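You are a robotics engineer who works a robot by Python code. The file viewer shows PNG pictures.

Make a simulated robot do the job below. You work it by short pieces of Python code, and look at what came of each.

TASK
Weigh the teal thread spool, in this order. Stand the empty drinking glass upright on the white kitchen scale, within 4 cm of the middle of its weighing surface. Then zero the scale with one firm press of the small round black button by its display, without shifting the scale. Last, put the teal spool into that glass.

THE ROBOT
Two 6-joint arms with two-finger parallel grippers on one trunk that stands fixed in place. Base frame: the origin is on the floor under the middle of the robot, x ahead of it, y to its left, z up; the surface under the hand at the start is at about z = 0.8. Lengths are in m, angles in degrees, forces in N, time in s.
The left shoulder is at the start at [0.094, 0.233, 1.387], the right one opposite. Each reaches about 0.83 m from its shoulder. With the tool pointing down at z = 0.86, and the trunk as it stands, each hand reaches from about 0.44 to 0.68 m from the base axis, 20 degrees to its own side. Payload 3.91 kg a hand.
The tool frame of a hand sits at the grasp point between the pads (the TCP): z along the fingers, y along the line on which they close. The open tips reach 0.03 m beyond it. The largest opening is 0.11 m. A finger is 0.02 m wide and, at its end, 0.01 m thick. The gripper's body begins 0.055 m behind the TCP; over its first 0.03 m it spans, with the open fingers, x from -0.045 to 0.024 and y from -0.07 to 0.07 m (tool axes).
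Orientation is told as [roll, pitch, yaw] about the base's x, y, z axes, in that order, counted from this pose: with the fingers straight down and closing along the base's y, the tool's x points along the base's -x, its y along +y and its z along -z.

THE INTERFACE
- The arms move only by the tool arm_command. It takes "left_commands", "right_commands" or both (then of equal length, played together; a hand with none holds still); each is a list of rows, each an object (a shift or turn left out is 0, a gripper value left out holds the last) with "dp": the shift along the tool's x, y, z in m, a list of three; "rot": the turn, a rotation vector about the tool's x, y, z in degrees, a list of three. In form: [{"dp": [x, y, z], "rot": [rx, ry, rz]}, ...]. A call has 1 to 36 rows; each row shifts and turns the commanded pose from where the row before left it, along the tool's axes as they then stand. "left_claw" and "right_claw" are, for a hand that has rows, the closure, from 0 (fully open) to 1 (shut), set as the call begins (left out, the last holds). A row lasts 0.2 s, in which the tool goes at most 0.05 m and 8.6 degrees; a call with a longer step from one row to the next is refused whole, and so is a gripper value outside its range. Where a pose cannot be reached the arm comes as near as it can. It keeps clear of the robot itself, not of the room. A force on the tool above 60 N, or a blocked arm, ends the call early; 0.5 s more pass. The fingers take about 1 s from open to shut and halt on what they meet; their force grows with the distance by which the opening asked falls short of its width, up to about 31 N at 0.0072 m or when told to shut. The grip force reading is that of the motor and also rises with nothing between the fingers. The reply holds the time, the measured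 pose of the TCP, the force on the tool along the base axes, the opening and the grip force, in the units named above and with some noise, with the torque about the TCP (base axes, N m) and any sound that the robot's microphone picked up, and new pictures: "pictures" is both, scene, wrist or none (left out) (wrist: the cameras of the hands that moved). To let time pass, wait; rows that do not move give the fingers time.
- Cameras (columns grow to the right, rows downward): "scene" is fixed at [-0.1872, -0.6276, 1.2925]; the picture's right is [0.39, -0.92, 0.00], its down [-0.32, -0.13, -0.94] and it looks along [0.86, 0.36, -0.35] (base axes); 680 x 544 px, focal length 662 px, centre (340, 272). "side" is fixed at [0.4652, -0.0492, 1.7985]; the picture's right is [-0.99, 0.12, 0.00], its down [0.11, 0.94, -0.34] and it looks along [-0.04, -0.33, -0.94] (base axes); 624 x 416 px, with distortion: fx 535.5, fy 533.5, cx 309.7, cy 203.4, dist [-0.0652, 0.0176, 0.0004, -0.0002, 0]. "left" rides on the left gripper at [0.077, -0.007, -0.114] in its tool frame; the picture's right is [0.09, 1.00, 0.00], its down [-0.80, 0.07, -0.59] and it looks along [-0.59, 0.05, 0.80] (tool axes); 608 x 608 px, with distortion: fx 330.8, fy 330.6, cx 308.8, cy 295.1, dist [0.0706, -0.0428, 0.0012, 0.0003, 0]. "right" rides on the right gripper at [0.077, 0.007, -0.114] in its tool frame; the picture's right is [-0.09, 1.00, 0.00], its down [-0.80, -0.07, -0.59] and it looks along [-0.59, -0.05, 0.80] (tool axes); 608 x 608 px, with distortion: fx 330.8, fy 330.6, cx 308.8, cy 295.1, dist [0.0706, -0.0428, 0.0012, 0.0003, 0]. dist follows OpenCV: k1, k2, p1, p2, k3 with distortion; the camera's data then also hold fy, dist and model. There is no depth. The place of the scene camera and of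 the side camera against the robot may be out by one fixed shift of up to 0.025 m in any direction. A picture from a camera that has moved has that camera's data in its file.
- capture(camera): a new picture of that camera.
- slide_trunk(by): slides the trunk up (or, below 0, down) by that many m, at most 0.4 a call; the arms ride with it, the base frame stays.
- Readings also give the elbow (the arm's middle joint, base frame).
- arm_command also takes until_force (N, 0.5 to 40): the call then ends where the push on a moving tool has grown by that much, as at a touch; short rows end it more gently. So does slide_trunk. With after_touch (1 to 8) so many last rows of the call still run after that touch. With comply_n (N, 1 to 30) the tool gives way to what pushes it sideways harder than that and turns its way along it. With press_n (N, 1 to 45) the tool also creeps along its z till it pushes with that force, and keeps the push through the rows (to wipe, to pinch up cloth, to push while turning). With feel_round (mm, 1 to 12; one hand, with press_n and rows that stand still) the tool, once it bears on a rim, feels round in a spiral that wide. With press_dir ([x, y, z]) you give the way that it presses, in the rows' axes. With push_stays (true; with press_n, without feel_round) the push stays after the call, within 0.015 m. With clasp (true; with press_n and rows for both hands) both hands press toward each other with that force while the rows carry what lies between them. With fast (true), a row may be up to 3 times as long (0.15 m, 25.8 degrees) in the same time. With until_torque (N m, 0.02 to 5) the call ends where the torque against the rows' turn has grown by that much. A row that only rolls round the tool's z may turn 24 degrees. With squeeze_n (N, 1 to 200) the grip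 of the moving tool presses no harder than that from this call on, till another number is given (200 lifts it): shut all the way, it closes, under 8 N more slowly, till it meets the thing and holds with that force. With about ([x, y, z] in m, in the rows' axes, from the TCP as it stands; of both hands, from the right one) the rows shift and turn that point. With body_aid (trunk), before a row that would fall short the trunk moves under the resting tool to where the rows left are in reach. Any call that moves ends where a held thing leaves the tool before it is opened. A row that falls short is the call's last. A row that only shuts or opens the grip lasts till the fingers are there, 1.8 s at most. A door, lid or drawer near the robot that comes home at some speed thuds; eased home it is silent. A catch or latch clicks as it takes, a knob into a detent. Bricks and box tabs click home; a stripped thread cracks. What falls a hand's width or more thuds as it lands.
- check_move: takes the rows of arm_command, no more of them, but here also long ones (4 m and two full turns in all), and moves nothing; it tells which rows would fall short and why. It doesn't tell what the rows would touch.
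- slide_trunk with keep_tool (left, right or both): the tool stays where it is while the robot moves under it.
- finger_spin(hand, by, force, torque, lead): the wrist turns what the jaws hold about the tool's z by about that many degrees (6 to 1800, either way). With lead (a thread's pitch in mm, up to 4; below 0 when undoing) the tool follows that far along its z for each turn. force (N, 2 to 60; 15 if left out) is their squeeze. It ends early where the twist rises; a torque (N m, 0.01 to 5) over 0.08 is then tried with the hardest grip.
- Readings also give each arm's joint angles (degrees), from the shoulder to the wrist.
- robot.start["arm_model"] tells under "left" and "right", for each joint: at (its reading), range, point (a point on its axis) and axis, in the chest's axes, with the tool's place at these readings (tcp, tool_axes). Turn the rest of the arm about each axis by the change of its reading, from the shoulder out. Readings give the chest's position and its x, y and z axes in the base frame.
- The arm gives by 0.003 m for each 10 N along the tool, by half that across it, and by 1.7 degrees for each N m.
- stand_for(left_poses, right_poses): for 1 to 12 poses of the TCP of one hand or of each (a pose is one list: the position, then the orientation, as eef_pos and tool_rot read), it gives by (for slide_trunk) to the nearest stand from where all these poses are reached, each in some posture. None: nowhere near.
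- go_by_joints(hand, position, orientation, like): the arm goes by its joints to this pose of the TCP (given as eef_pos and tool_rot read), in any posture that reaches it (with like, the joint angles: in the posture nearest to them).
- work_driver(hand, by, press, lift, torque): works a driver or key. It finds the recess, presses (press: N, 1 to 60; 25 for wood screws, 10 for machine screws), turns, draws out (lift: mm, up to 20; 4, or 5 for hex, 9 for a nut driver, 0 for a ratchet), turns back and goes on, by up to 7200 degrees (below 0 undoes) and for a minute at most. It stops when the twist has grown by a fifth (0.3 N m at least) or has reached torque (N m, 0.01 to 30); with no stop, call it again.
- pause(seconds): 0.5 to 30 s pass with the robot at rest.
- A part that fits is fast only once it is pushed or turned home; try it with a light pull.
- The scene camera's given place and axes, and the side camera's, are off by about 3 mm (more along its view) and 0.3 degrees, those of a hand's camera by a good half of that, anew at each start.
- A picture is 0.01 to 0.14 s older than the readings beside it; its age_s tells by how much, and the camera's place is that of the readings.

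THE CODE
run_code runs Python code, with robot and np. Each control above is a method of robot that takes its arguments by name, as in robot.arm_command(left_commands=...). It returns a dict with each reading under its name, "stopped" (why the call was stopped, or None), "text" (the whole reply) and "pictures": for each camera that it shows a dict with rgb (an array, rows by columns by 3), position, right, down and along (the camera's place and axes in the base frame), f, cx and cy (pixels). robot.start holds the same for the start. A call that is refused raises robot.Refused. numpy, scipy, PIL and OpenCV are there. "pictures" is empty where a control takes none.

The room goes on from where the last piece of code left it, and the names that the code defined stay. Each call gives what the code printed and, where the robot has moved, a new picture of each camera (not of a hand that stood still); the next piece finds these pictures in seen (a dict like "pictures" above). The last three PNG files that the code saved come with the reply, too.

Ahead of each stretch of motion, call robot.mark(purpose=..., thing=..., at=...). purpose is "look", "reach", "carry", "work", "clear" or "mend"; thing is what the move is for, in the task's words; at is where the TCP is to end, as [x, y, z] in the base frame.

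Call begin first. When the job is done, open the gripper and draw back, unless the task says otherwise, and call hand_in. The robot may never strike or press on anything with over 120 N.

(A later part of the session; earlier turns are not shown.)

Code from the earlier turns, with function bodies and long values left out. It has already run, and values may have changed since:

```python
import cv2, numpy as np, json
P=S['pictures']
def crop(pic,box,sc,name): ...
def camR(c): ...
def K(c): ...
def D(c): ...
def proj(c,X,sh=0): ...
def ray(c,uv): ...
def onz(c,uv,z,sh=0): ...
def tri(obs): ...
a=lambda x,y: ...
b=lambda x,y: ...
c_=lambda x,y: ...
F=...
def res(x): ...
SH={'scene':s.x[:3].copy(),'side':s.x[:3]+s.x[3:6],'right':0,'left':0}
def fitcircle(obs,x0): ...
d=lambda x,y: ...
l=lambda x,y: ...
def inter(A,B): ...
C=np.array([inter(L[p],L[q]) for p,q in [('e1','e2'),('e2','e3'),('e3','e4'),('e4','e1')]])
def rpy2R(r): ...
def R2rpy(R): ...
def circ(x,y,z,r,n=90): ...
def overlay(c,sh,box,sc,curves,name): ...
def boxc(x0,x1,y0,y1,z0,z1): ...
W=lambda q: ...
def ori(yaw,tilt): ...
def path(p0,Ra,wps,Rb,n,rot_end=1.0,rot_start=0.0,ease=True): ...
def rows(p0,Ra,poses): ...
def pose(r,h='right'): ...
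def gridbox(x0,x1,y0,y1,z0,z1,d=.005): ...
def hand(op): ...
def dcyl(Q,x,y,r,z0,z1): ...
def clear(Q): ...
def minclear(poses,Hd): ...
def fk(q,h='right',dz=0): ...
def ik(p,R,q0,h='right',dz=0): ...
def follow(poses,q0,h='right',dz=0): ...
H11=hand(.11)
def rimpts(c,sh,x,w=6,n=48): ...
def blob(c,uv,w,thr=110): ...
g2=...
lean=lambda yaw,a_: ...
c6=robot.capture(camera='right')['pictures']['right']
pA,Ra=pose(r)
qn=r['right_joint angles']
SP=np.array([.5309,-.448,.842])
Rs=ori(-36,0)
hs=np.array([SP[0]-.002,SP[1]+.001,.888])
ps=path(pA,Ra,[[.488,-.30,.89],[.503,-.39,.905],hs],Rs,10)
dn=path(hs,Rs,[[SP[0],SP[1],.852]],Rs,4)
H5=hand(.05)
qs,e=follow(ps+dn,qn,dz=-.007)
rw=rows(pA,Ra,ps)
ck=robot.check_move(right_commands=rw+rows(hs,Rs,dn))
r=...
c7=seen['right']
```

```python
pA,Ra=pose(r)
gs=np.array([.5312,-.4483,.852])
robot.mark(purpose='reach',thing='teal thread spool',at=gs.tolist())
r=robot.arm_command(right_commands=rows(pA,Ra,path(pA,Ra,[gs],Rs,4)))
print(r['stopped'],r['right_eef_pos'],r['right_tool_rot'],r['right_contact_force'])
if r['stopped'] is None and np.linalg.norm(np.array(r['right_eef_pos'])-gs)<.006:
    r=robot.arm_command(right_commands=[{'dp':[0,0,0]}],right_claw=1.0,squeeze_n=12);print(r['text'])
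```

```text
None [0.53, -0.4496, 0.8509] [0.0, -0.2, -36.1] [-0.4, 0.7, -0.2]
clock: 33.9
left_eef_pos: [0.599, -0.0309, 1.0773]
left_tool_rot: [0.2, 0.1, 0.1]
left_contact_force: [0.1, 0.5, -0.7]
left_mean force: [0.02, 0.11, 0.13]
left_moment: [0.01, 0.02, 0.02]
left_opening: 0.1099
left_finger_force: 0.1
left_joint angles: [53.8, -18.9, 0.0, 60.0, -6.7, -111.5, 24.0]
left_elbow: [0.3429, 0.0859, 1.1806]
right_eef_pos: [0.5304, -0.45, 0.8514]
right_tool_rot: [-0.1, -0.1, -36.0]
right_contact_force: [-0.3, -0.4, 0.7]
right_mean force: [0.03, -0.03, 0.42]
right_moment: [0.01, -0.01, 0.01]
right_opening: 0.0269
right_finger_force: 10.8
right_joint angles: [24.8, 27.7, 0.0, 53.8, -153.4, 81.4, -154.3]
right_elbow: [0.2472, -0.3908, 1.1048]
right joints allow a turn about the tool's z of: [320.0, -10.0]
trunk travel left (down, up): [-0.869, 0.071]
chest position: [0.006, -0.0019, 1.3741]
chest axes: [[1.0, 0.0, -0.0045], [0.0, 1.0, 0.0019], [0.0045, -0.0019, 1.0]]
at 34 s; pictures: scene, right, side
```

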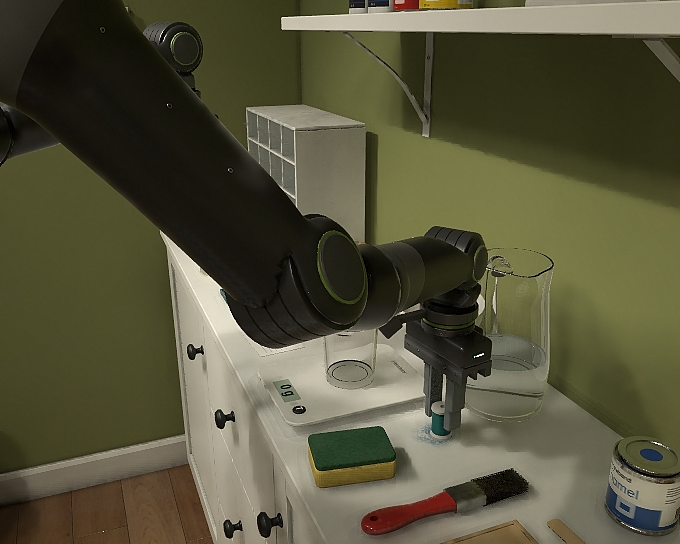

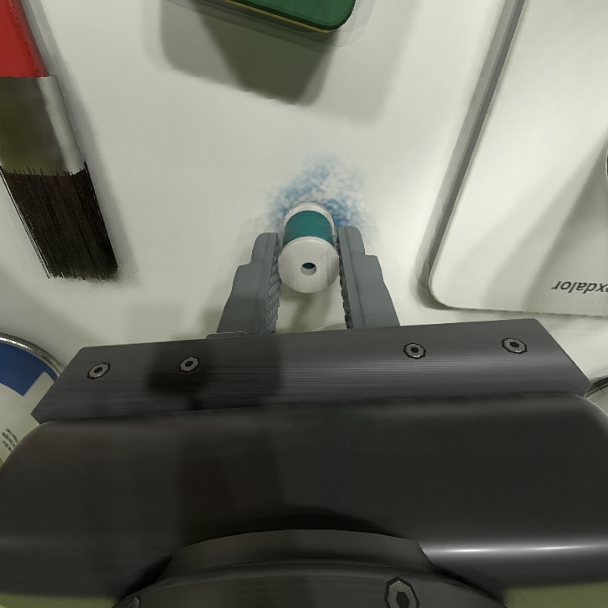

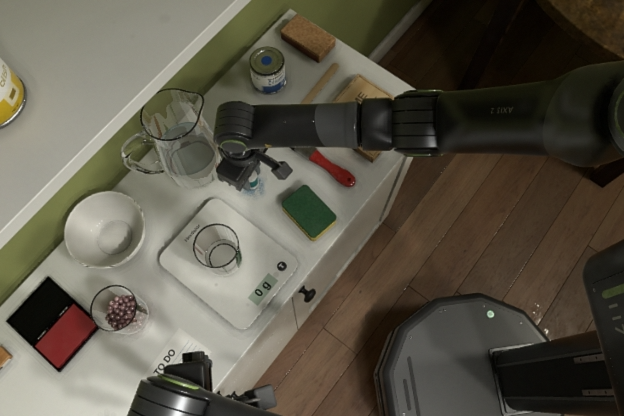

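```python
c8=seen['right']
pA,Ra=pose(r);qn=r['right_joint angles']
GC=np.array([.5944,-.2981])
Ri=lean(-45,3.5)
axp=lambda z:np.array([GC[0],GC[1],.893])+Ri[:,2]*((z-.893)/Ri[2,2])
hv=axp(.974);fin=axp(.878)
ps=path(pA,Ra,[pA+[-.002,.006,.04],[.54,-.40,.958],[.572,-.335,.986],hv],Ri,13,rot_start=.15,rot_end=.9)
dn=path(hv,Ri,[fin],Ri,6)
Hs=np.vstack([hand(.028),circ(0,0,.0524,.014,24),circ(0,0,.03,.014,24)])
qs,e=follow(ps+dn,qn,dz=-.007);print(e,qs.min(0).round(1),qs.max(0).round(1),minclear(ps+dn,Hs),min(dcyl(Hs@R.T+p,GC[0],GC[1],.04,.8,.909) for p,R in ps))
def inner(p,R,op):
    Q=hand(op)@R.T+p;Q=Q[Q[:,2]<.908]
    return (.032+.0055*(Q[:,2]-.827)/.081-np.hypot(Q[:,0]-GC[0],Q[:,1]-GC[1])).min()
print(inner(fin,Ri,.027),inner(fin,Ri,.032))
rw=rows(pA,Ra,ps)
ck=robot.check_move(right_commands=rw+rows(hv,Ri,dn));print(ck['text'])
if 'every row is in reach' in ck['text']:
    robot.mark(purpose='carry',thing='teal thread spool',at=fin.round(4).tolist())
    r=robot.arm_command(right_commands=rw);print(hv,r['text'])
```

```text
1.103091576250724e-09 [  24.    13.9    0.    50.  -162.5   82.  -154.5] [  35.4   29.7    0.    75.8 -150.7  106.1 -131.8] {'tin': np.float64(0.147), 'jug': np.float64(0.017), 'wall': np.float64(0.158), 'spool': np.float64(-0.004)} 0.011847537855770751
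0.0036516684245764403 0.0012940018698587852
every row is in reach
[ 0.5944     -0.30305417  0.974     ] clock: 37.1
left_eef_pos: [0.5989, -0.031, 1.0774]
left_tool_rot: [0.2, 0.1, 0.1]
left_contact_force: [0.0, 0.8, 0.1]
left_moment: [0.0, 0.0, 0.01]
left_opening: 0.1099
left_finger_force: 0.0
left_joint angles: [53.7, -19.0, 0.0, 60.1, -6.8, -111.6, 24.0]
left_elbow: [0.338, 0.0861, 1.182]
right_eef_pos: [0.5957, -0.3029, 0.9721]
right_tool_rot: [2.3, 2.4, -44.9]
right_contact_force: [-0.7, 0.3, -0.7]
right_moment: [-0.03, 0.04, 0.06]
right_opening: 0.0269
right_finger_force: 11.1
right_joint angles: [34.5, 17.0, 0.0, 70.0, -159.5, 103.9, -131.5]
right_elbow: [0.3057, -0.3189, 1.1125]
right joints allow a turn about the tool's z of: [300.0, -40.0]
trunk travel left (down, up): [-0.869, 0.071]
chest position: [0.0069, -0.0023, 1.3722]
chest axes: [[1.0, 0.0, -0.0049], [0.0, 1.0, 0.0015], [0.0049, -0.0015, 1.0]]
at 37 s; pictures: scene, right, side
```

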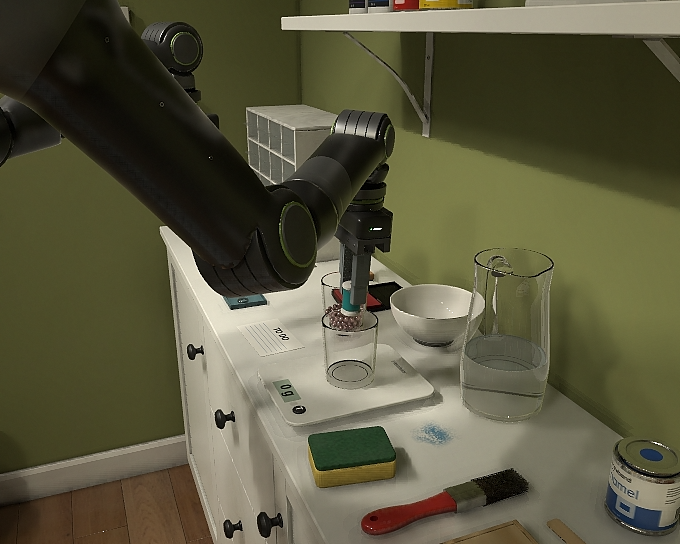

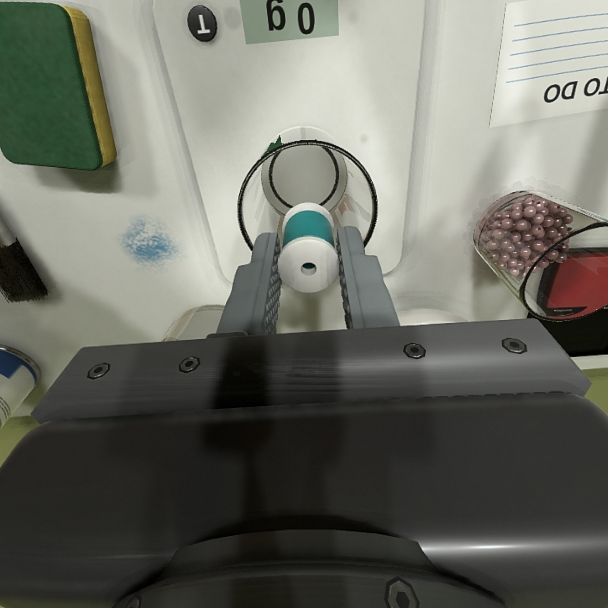

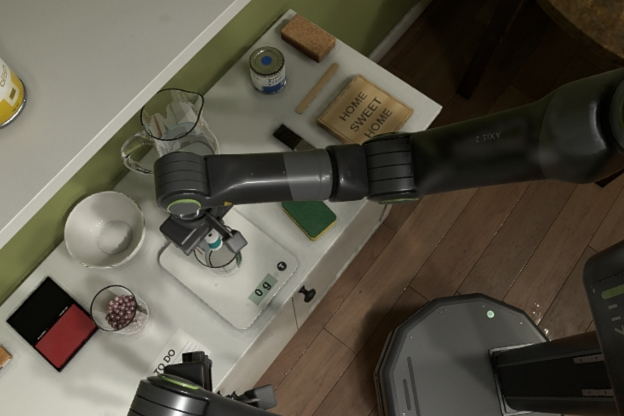

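```python
c9=seen['right']
pA,Ra=pose(r)
g3=np.array([GC[0],GC[1],.908,.0388])
rp=rimpts(c9,0,g3,w=6,n=96);rp=rp[rp[:,1]<235]
Q=np.array([onz(c9,u,.908) for u in rp]);A=np.c_[2*Q[:,:2],np.ones(len(Q))];z=np.linalg.lstsq(A,(Q[:,:2]**2).sum(1),rcond=None)[0]
print(z[:2],np.sqrt(z[2]+z[:2]@z[:2]),np.std(np.linalg.norm(Q[:,:2]-z[:2],axis=1)))
camt=c9['position']
print('tcp',pA,'axis at .885',pA+Ra[:,2]*(.885-pA[2])/Ra[2,2], 'cam pos implied tcp',camt-Ra@[.077,.007,-.114])
dS=ray(c9,(308.3,268.3));t_=((pA+Ra[:,2]*.0094-camt)@Ra[:,2])/(dS@Ra[:,2]);print('spool top in tool',Ra.T@(camt+t_*dS-pA))
W=lambda q:q@Ra.T+pA
g=[(W(boxc(-.01,.01,.0135,.0235,0,.03)),'yellow'),(W(boxc(-.01,.01,-.0235,-.0135,0,.03)),'yellow'),(W(boxc(-.01,.01,.0135,.0285,-.03,0)),'yellow'),(W(boxc(-.01,.01,-.0285,-.0135,-.03,0)),'yellow'),(circ(*g3),'red')]
overlay(c9,0,(215,115,405,330),5,g,'a.png')
overlay(seen['scene'],SH['scene'],(300,250,400,400),7,g,'b.png')
```

```text
[ 0.5941563  -0.29832925] 0.03831403600984644 0.00042816216383236054
tcp [ 0.5957 -0.3029  0.9721] axis at .885 [ 0.59558567 -0.29784301  0.885     ] cam pos implied tcp [ 0.59589949 -0.30314285  0.97328665]
spool top in tool [ 0.00015388 -0.00002707  0.0094    ]
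at 37 s; pictures: a.png, b.png
```

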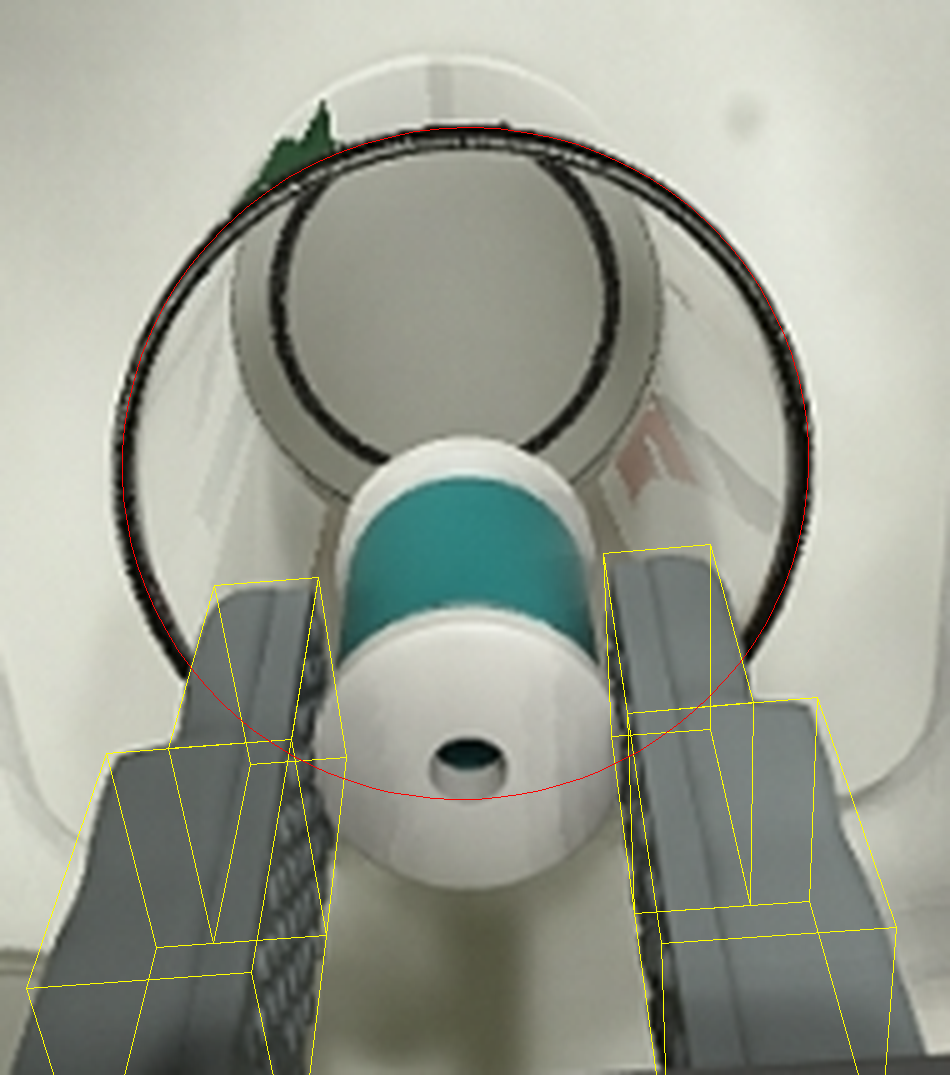

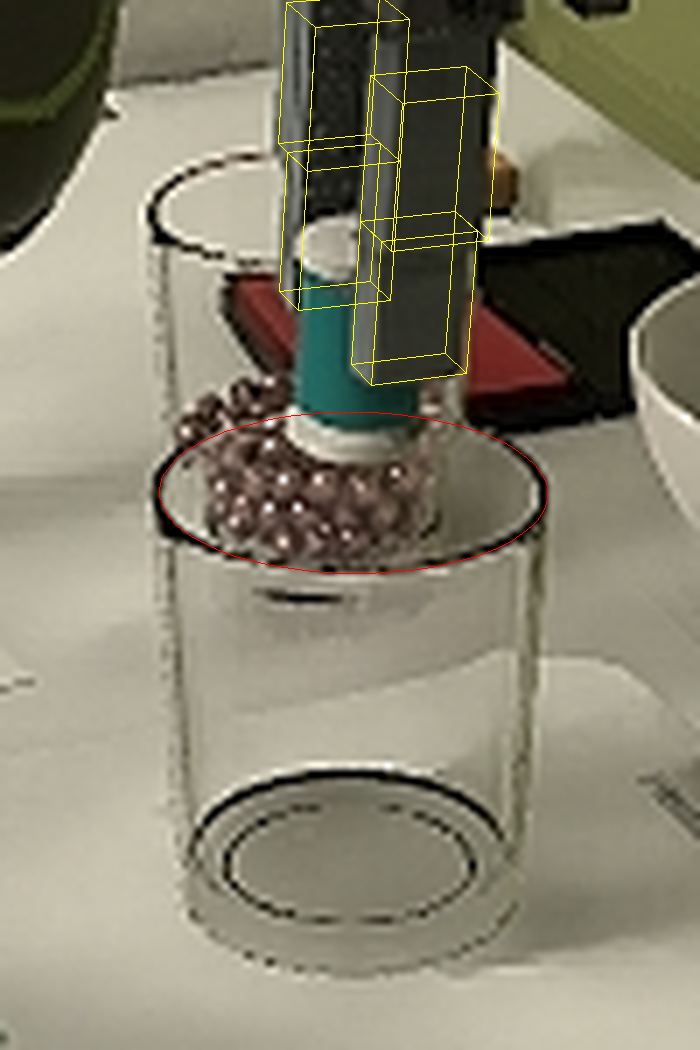

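```python
axp=lambda z:np.array([.5941,-.2980,.884])+Ri[:,2]*((z-.884)/Ri[2,2])
robot.mark(purpose='carry',thing='teal thread spool',at=axp(.88).round(4).tolist())
r=robot.arm_command(right_commands=rows(pA,Ra,path(pA,Ra,[axp(.913)],Ri,5)))
pA,Ra=pose(r);print(r['stopped'],pA,axp(pA[2]),r['right_tool_rot'],r['right_contact_force'],r['right_joint angles'])
if r['stopped'] is None and np.linalg.norm(pA-axp(pA[2]))<.0035:
    corr=(axp(pA[2])-pA)*.7
    zs=list(np.linspace(pA[2],.888,6)[1:])+list(np.arange(.886,.8715,-.002))
    ps=[(pA+Ri[:,2]*((z_-pA[2])/Ri[2,2])+corr*min(1,(i+1)/2),Ra) for i,z_ in enumerate(zs)]
    r=robot.arm_command(right_commands=rows(pA,Ra,ps),until_force=2.0);print(r['text'])
```

```text
None [ 0.5941 -0.2979  0.9121] [ 0.5941     -0.29971867  0.9121    ] [2.8, 2.4, -44.9] [-0.5, -0.1, -0.4] [33.0, 15.0, 0.0, 61.2, -161.5, 93.7, -134.1]
clock: 40.9
left_eef_pos: [0.5993, -0.0308, 1.0775]
left_tool_rot: [0.2, 0.1, 0.1]
left_contact_force: [-0.1, 0.1, 0.0]
left_moment: [-0.03, -0.03, 0.0]
left_opening: 0.1099
left_finger_force: 0.1
left_joint angles: [53.8, -19.0, 0.0, 60.0, -6.8, -111.6, 24.1]
left_elbow: [0.3401, 0.0837, 1.1821]
right_eef_pos: [0.5927, -0.2994, 0.8819]
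right_tool_rot: [2.8, 2.4, -44.9]
right_contact_force: [0.8, -0.3, 0.7]
right_moment: [0.01, 0.0, -0.01]
right_opening: 0.0269
right_finger_force: 11.0
right_joint angles: [33.2, 14.1, 0.0, 55.2, -162.3, 87.9, -135.5]
right_elbow: [0.2965, -0.3013, 1.1033]
right joints allow a turn about the tool's z of: [300.0, -30.0]
trunk travel left (down, up): [-0.869, 0.071]
chest position: [0.0069, -0.0023, 1.3722]
chest axes: [[1.0, 0.0, -0.005], [0.0, 1.0, 0.0015], [0.005, -0.0015, 1.0]]
stopped in row 10 (right hand): the force on the tool changed by as much as was asked; the commanded pose now lies on the row's line, as far along as the tool got
at 41 s; pictures: scene, right, side
```

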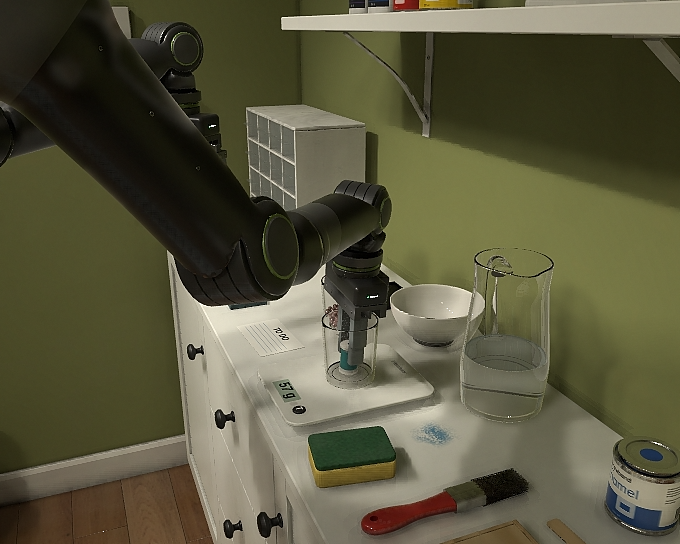

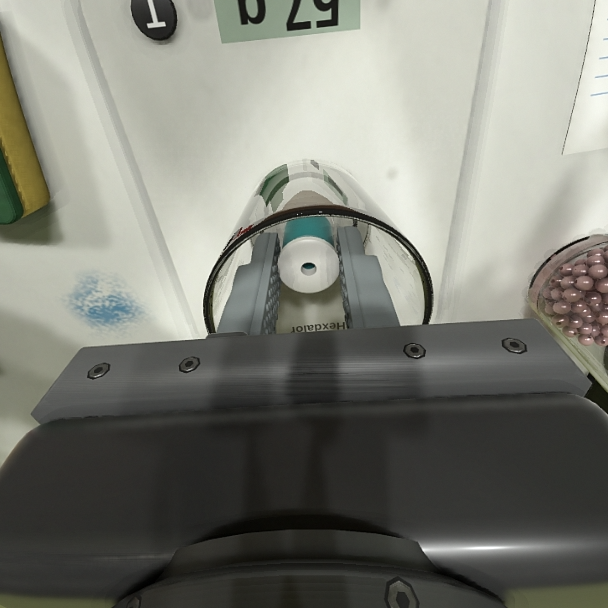

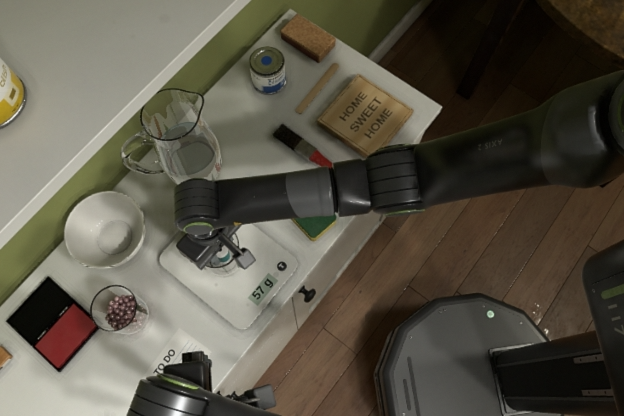

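```python
pA,Ra=pose(r)
robot.mark(purpose='clear',thing='teal thread spool',at=[.555,-.335,1.0])
r=robot.arm_command(right_commands=[{'dp':[0,.0005,0]},{'dp':[0,.0007,0]},{'dp':[0,0,0]},{'dp':[0,0,0]}],right_claw=1-.033/.11,pictures='both');print(r['text'])
crop(r['pictures']['scene'],(260,290,400,430),7,'a.png')
crop(r['pictures']['right'],(190,140,450,350),4,'b.png')
```

```text
clock: 42.3
left_eef_pos: [0.5989, -0.0311, 1.0774]
left_tool_rot: [0.2, 0.1, 0.1]
left_contact_force: [-0.2, 0.0, -0.6]
left_mean force: [0.38, 0.22, 0.28]
left_moment: [0.05, -0.01, 0.04]
left_opening: 0.1099
left_finger_force: 0.0
left_joint angles: [53.7, -19.0, 0.0, 60.1, -6.8, -111.6, 24.0]
left_elbow: [0.3401, 0.0837, 1.1821]
right_eef_pos: [0.5929, -0.2976, 0.8833]
right_tool_rot: [2.8, 2.4, -44.9]
right_contact_force: [-0.2, 0.2, 0.6]
right_mean force: [0.03, -0.04, -0.2]
right_moment: [0.0, -0.04, 0.02]
right_opening: 0.033
right_finger_force: 0.1
right_joint angles: [33.3, 14.1, 0.0, 55.2, -162.3, 88.1, -135.5]
right_elbow: [0.2965, -0.3043, 1.1046]
right joints allow a turn about the tool's z of: [300.0, -30.0]
trunk travel left (down, up): [-0.869, 0.071]
chest position: [0.0068, -0.0022, 1.3722]
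chest axes: [[1.0, 0.0, -0.0048], [0.0, 1.0, 0.0015], [0.0048, -0.0015, 1.0]]
at 42 s; pictures: scene, right, side, a.png, b.png
```

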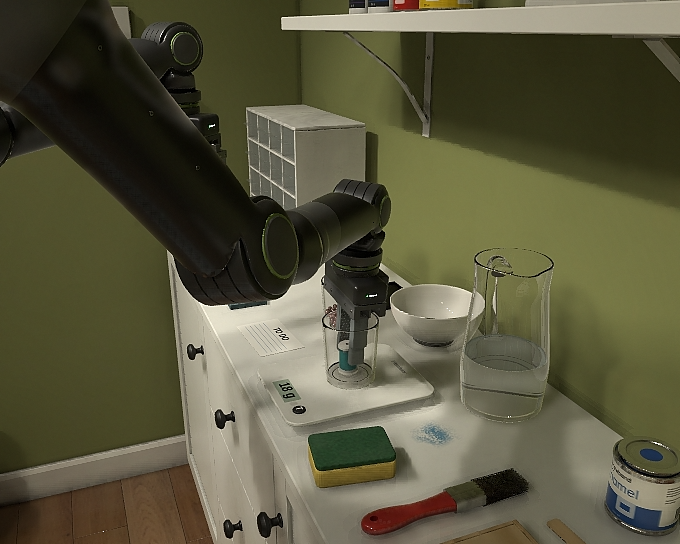

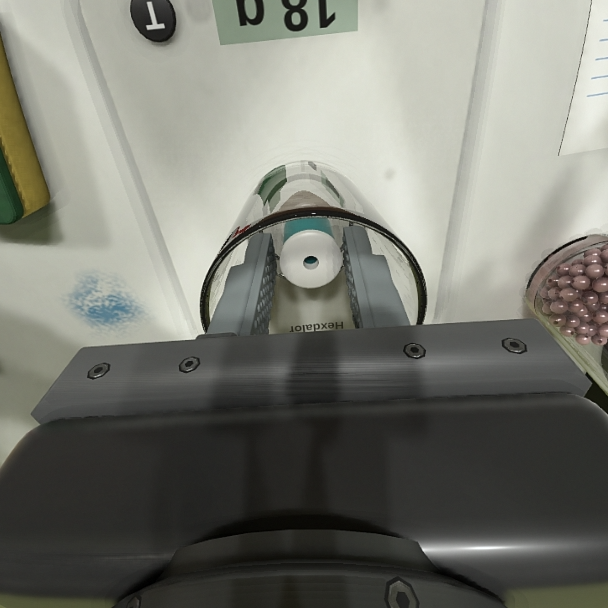

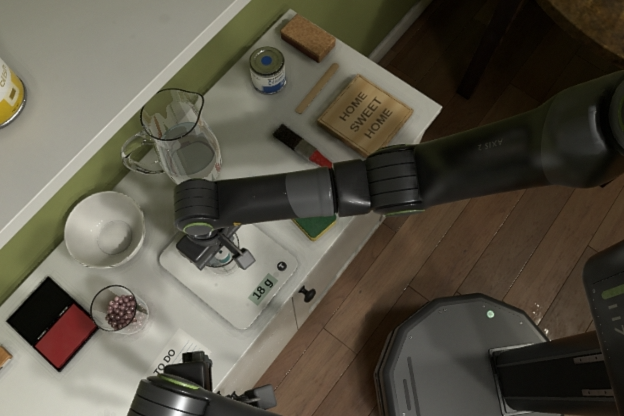

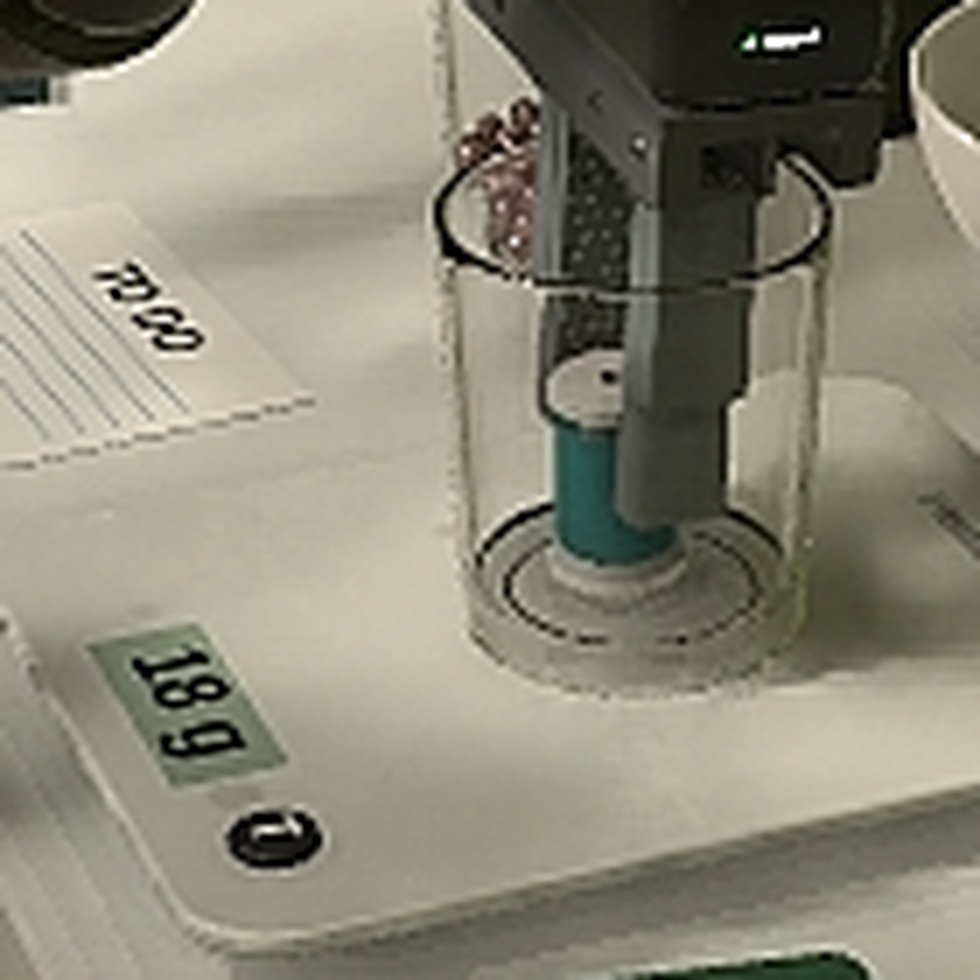

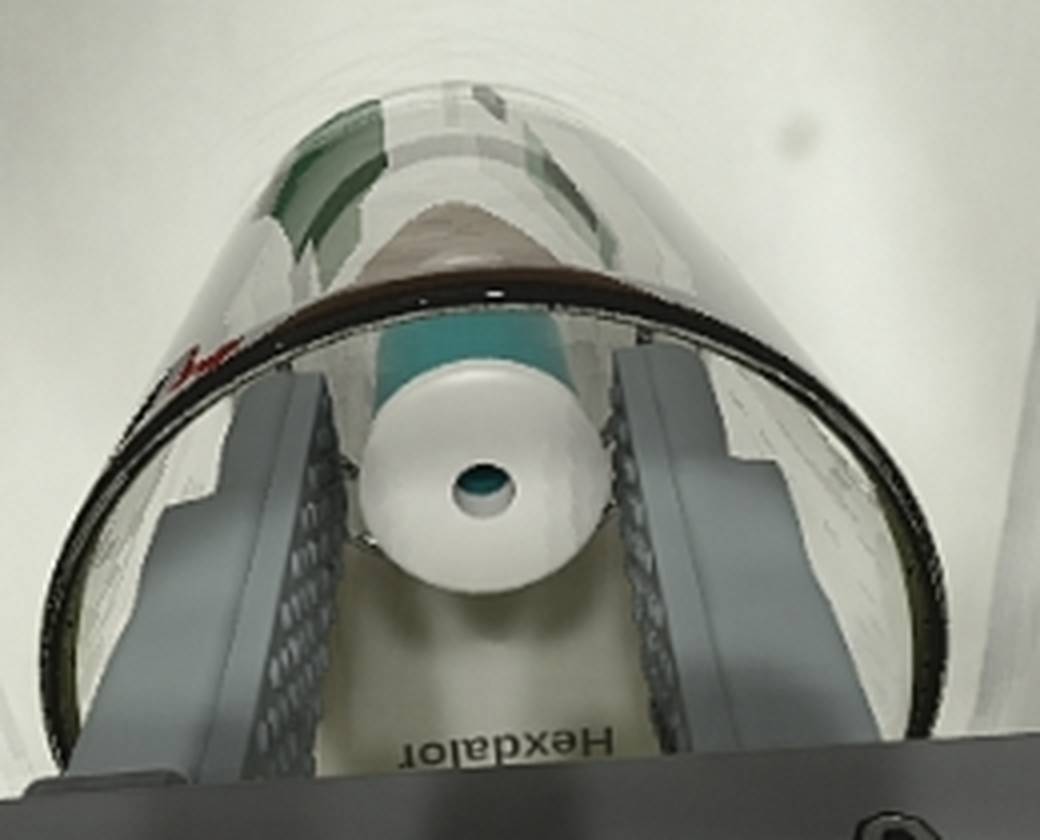

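```python
pA,Ra=pose(r)
up=pA+[0,-.002,.078]
end=np.array([.50,-.385,1.02]);Re=ori(-45,10)
t_=np.array([.08,.22,.42,.65,.85,1.0])
p1=[(pA+(up-pA)*k,Ra) for k in t_]
p2=path(up,Ra,[up+[-.025,-.022,.035],end],Re,7)
qs,e=follow(p1+p2,r['right_joint angles'],dz=-.008);print(e,qs.min(0).round(1),qs.max(0).round(1),minclear(p2,H11),min(dcyl(H11@R.T+p,GC[0],GC[1],.04,.8,.909) for p,R in p2))
ck=robot.check_move(right_commands=rows(pA,Ra,p1+p2));print(ck['text'])
if 'every row is in reach' in ck['text']:
    robot.mark(purpose='clear',thing='teal thread spool',at=end.tolist())
    r=robot.arm_command(right_commands=rows(pA,Ra,p1));print(r['stopped'],r['right_eef_pos'],r['right_contact_force'])
    if r['stopped'] is None and r['right_eef_pos'][2]>.953:
        r=robot.arm_command(right_commands=rows(up,Ra,p2),right_claw=0.0);print(r['text'])
        scF=robot.capture(camera='scene')['pictures']['scene'];sdF=robot.capture(camera='side')['pictures']['side']
        overlay(scF,SH['scene'],(250,290,460,450),5,[(circ(GC[0],GC[1],.908,.039),'red'),(np.c_[np.vstack([C,C[:1]]),np.full(5,.8172)],'yellow')],'a.png')
        overlay(sdF,SH['side'],(140,180,320,340),6,[(circ(C.mean(0)[0],C.mean(0)[1],.8172,.002),'red'),(np.c_[np.vstack([C,C[:1]]),np.full(5,.8172)],'yellow')],'b.png')
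```

```text
1.3355338206674075e-09 [  18.8   14.3    0.    53.9 -162.    88.1 -135.6] [  34.7   29.1    0.    99.9 -156.8  111.4 -128.2] {'tin': np.float64(0.239), 'jug': np.float64(0.101), 'wall': np.float64(0.221), 'spool': np.float64(0.124)} 0.034818137920983004
every row is in reach
None [0.5935, -0.2979, 0.9606] [1.0, -0.6, -0.6]
clock: 45.8
left_eef_pos: [0.5992, -0.0309, 1.0772]
left_tool_rot: [0.2, 0.2, 0.1]
left_contact_force: [0.9, -0.1, 0.9]
left_moment: [0.01, 0.03, 0.01]
left_opening: 0.1099
left_finger_force: 0.0
left_joint angles: [53.8, -18.9, 0.0, 59.9, -6.6, -111.5, 24.0]
left_elbow: [0.3435, 0.087, 1.1806]
right_eef_pos: [0.5013, -0.3862, 1.019]
right_tool_rot: [-0.1, -10.0, -45.0]
right_contact_force: [0.6, -0.3, -0.3]
right_moment: [0.0, -0.02, 0.0]
right_opening: 0.11
right_finger_force: 0.1
right_joint angles: [18.2, 29.2, 0.0, 101.3, -156.7, 111.3, -127.8]
right_elbow: [0.2122, -0.4001, 1.0934]
right joints allow a turn about the tool's z of: [300.0, -40.0]
trunk travel left (down, up): [-0.869, 0.071]
chest position: [0.0064, -0.0032, 1.3733]
chest axes: [[1.0, 0.0, -0.0044], [0.0, 1.0, 0.0019], [0.0044, -0.0019, 1.0]]
at 46 s; pictures: scene, right, side, a.png, b.png
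```

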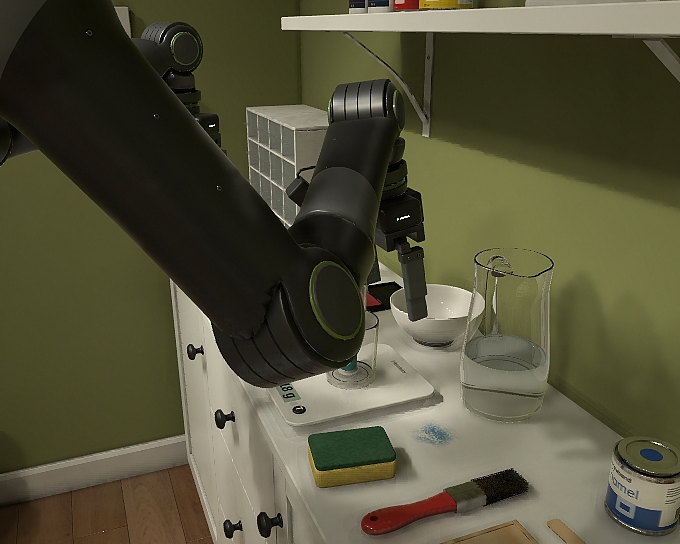

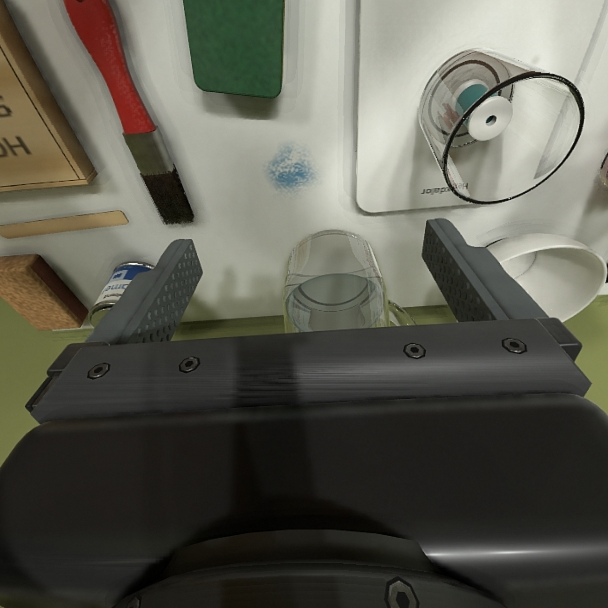

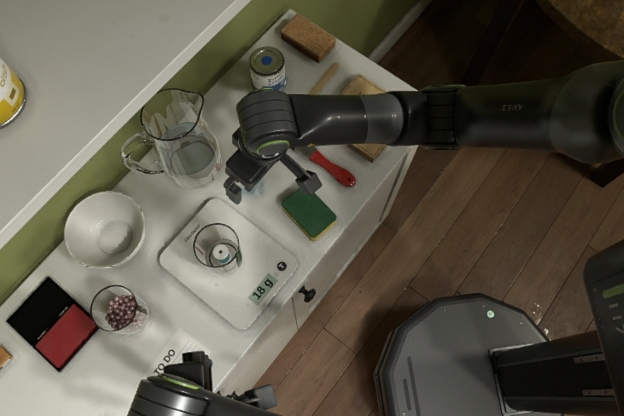

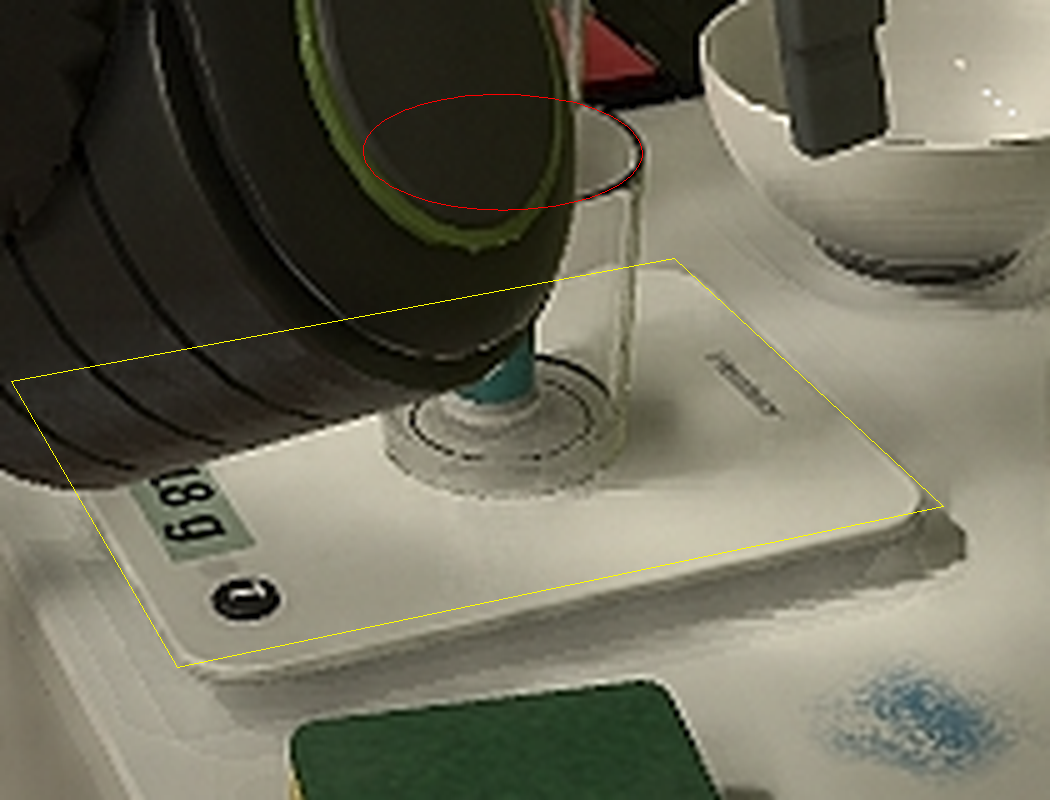

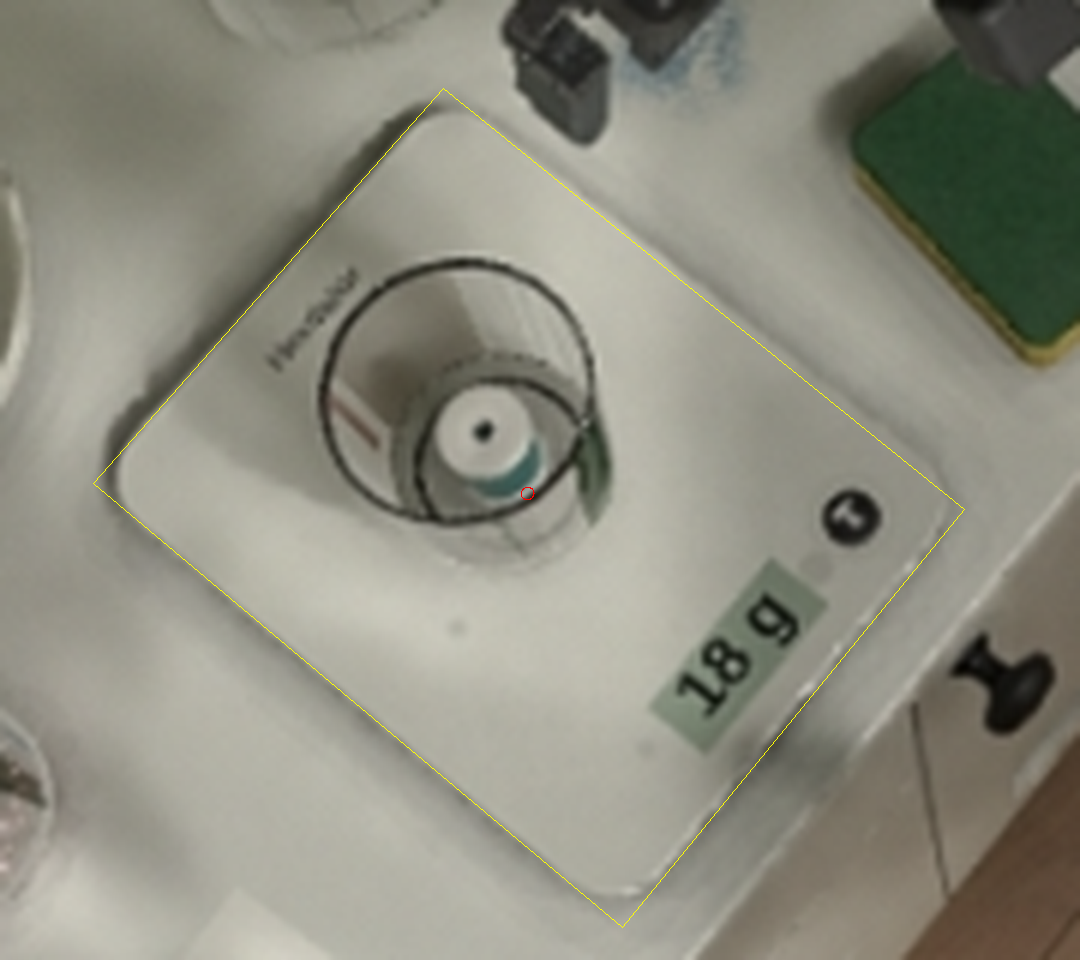

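Request:
hand_in()

```text
Handed in.
```

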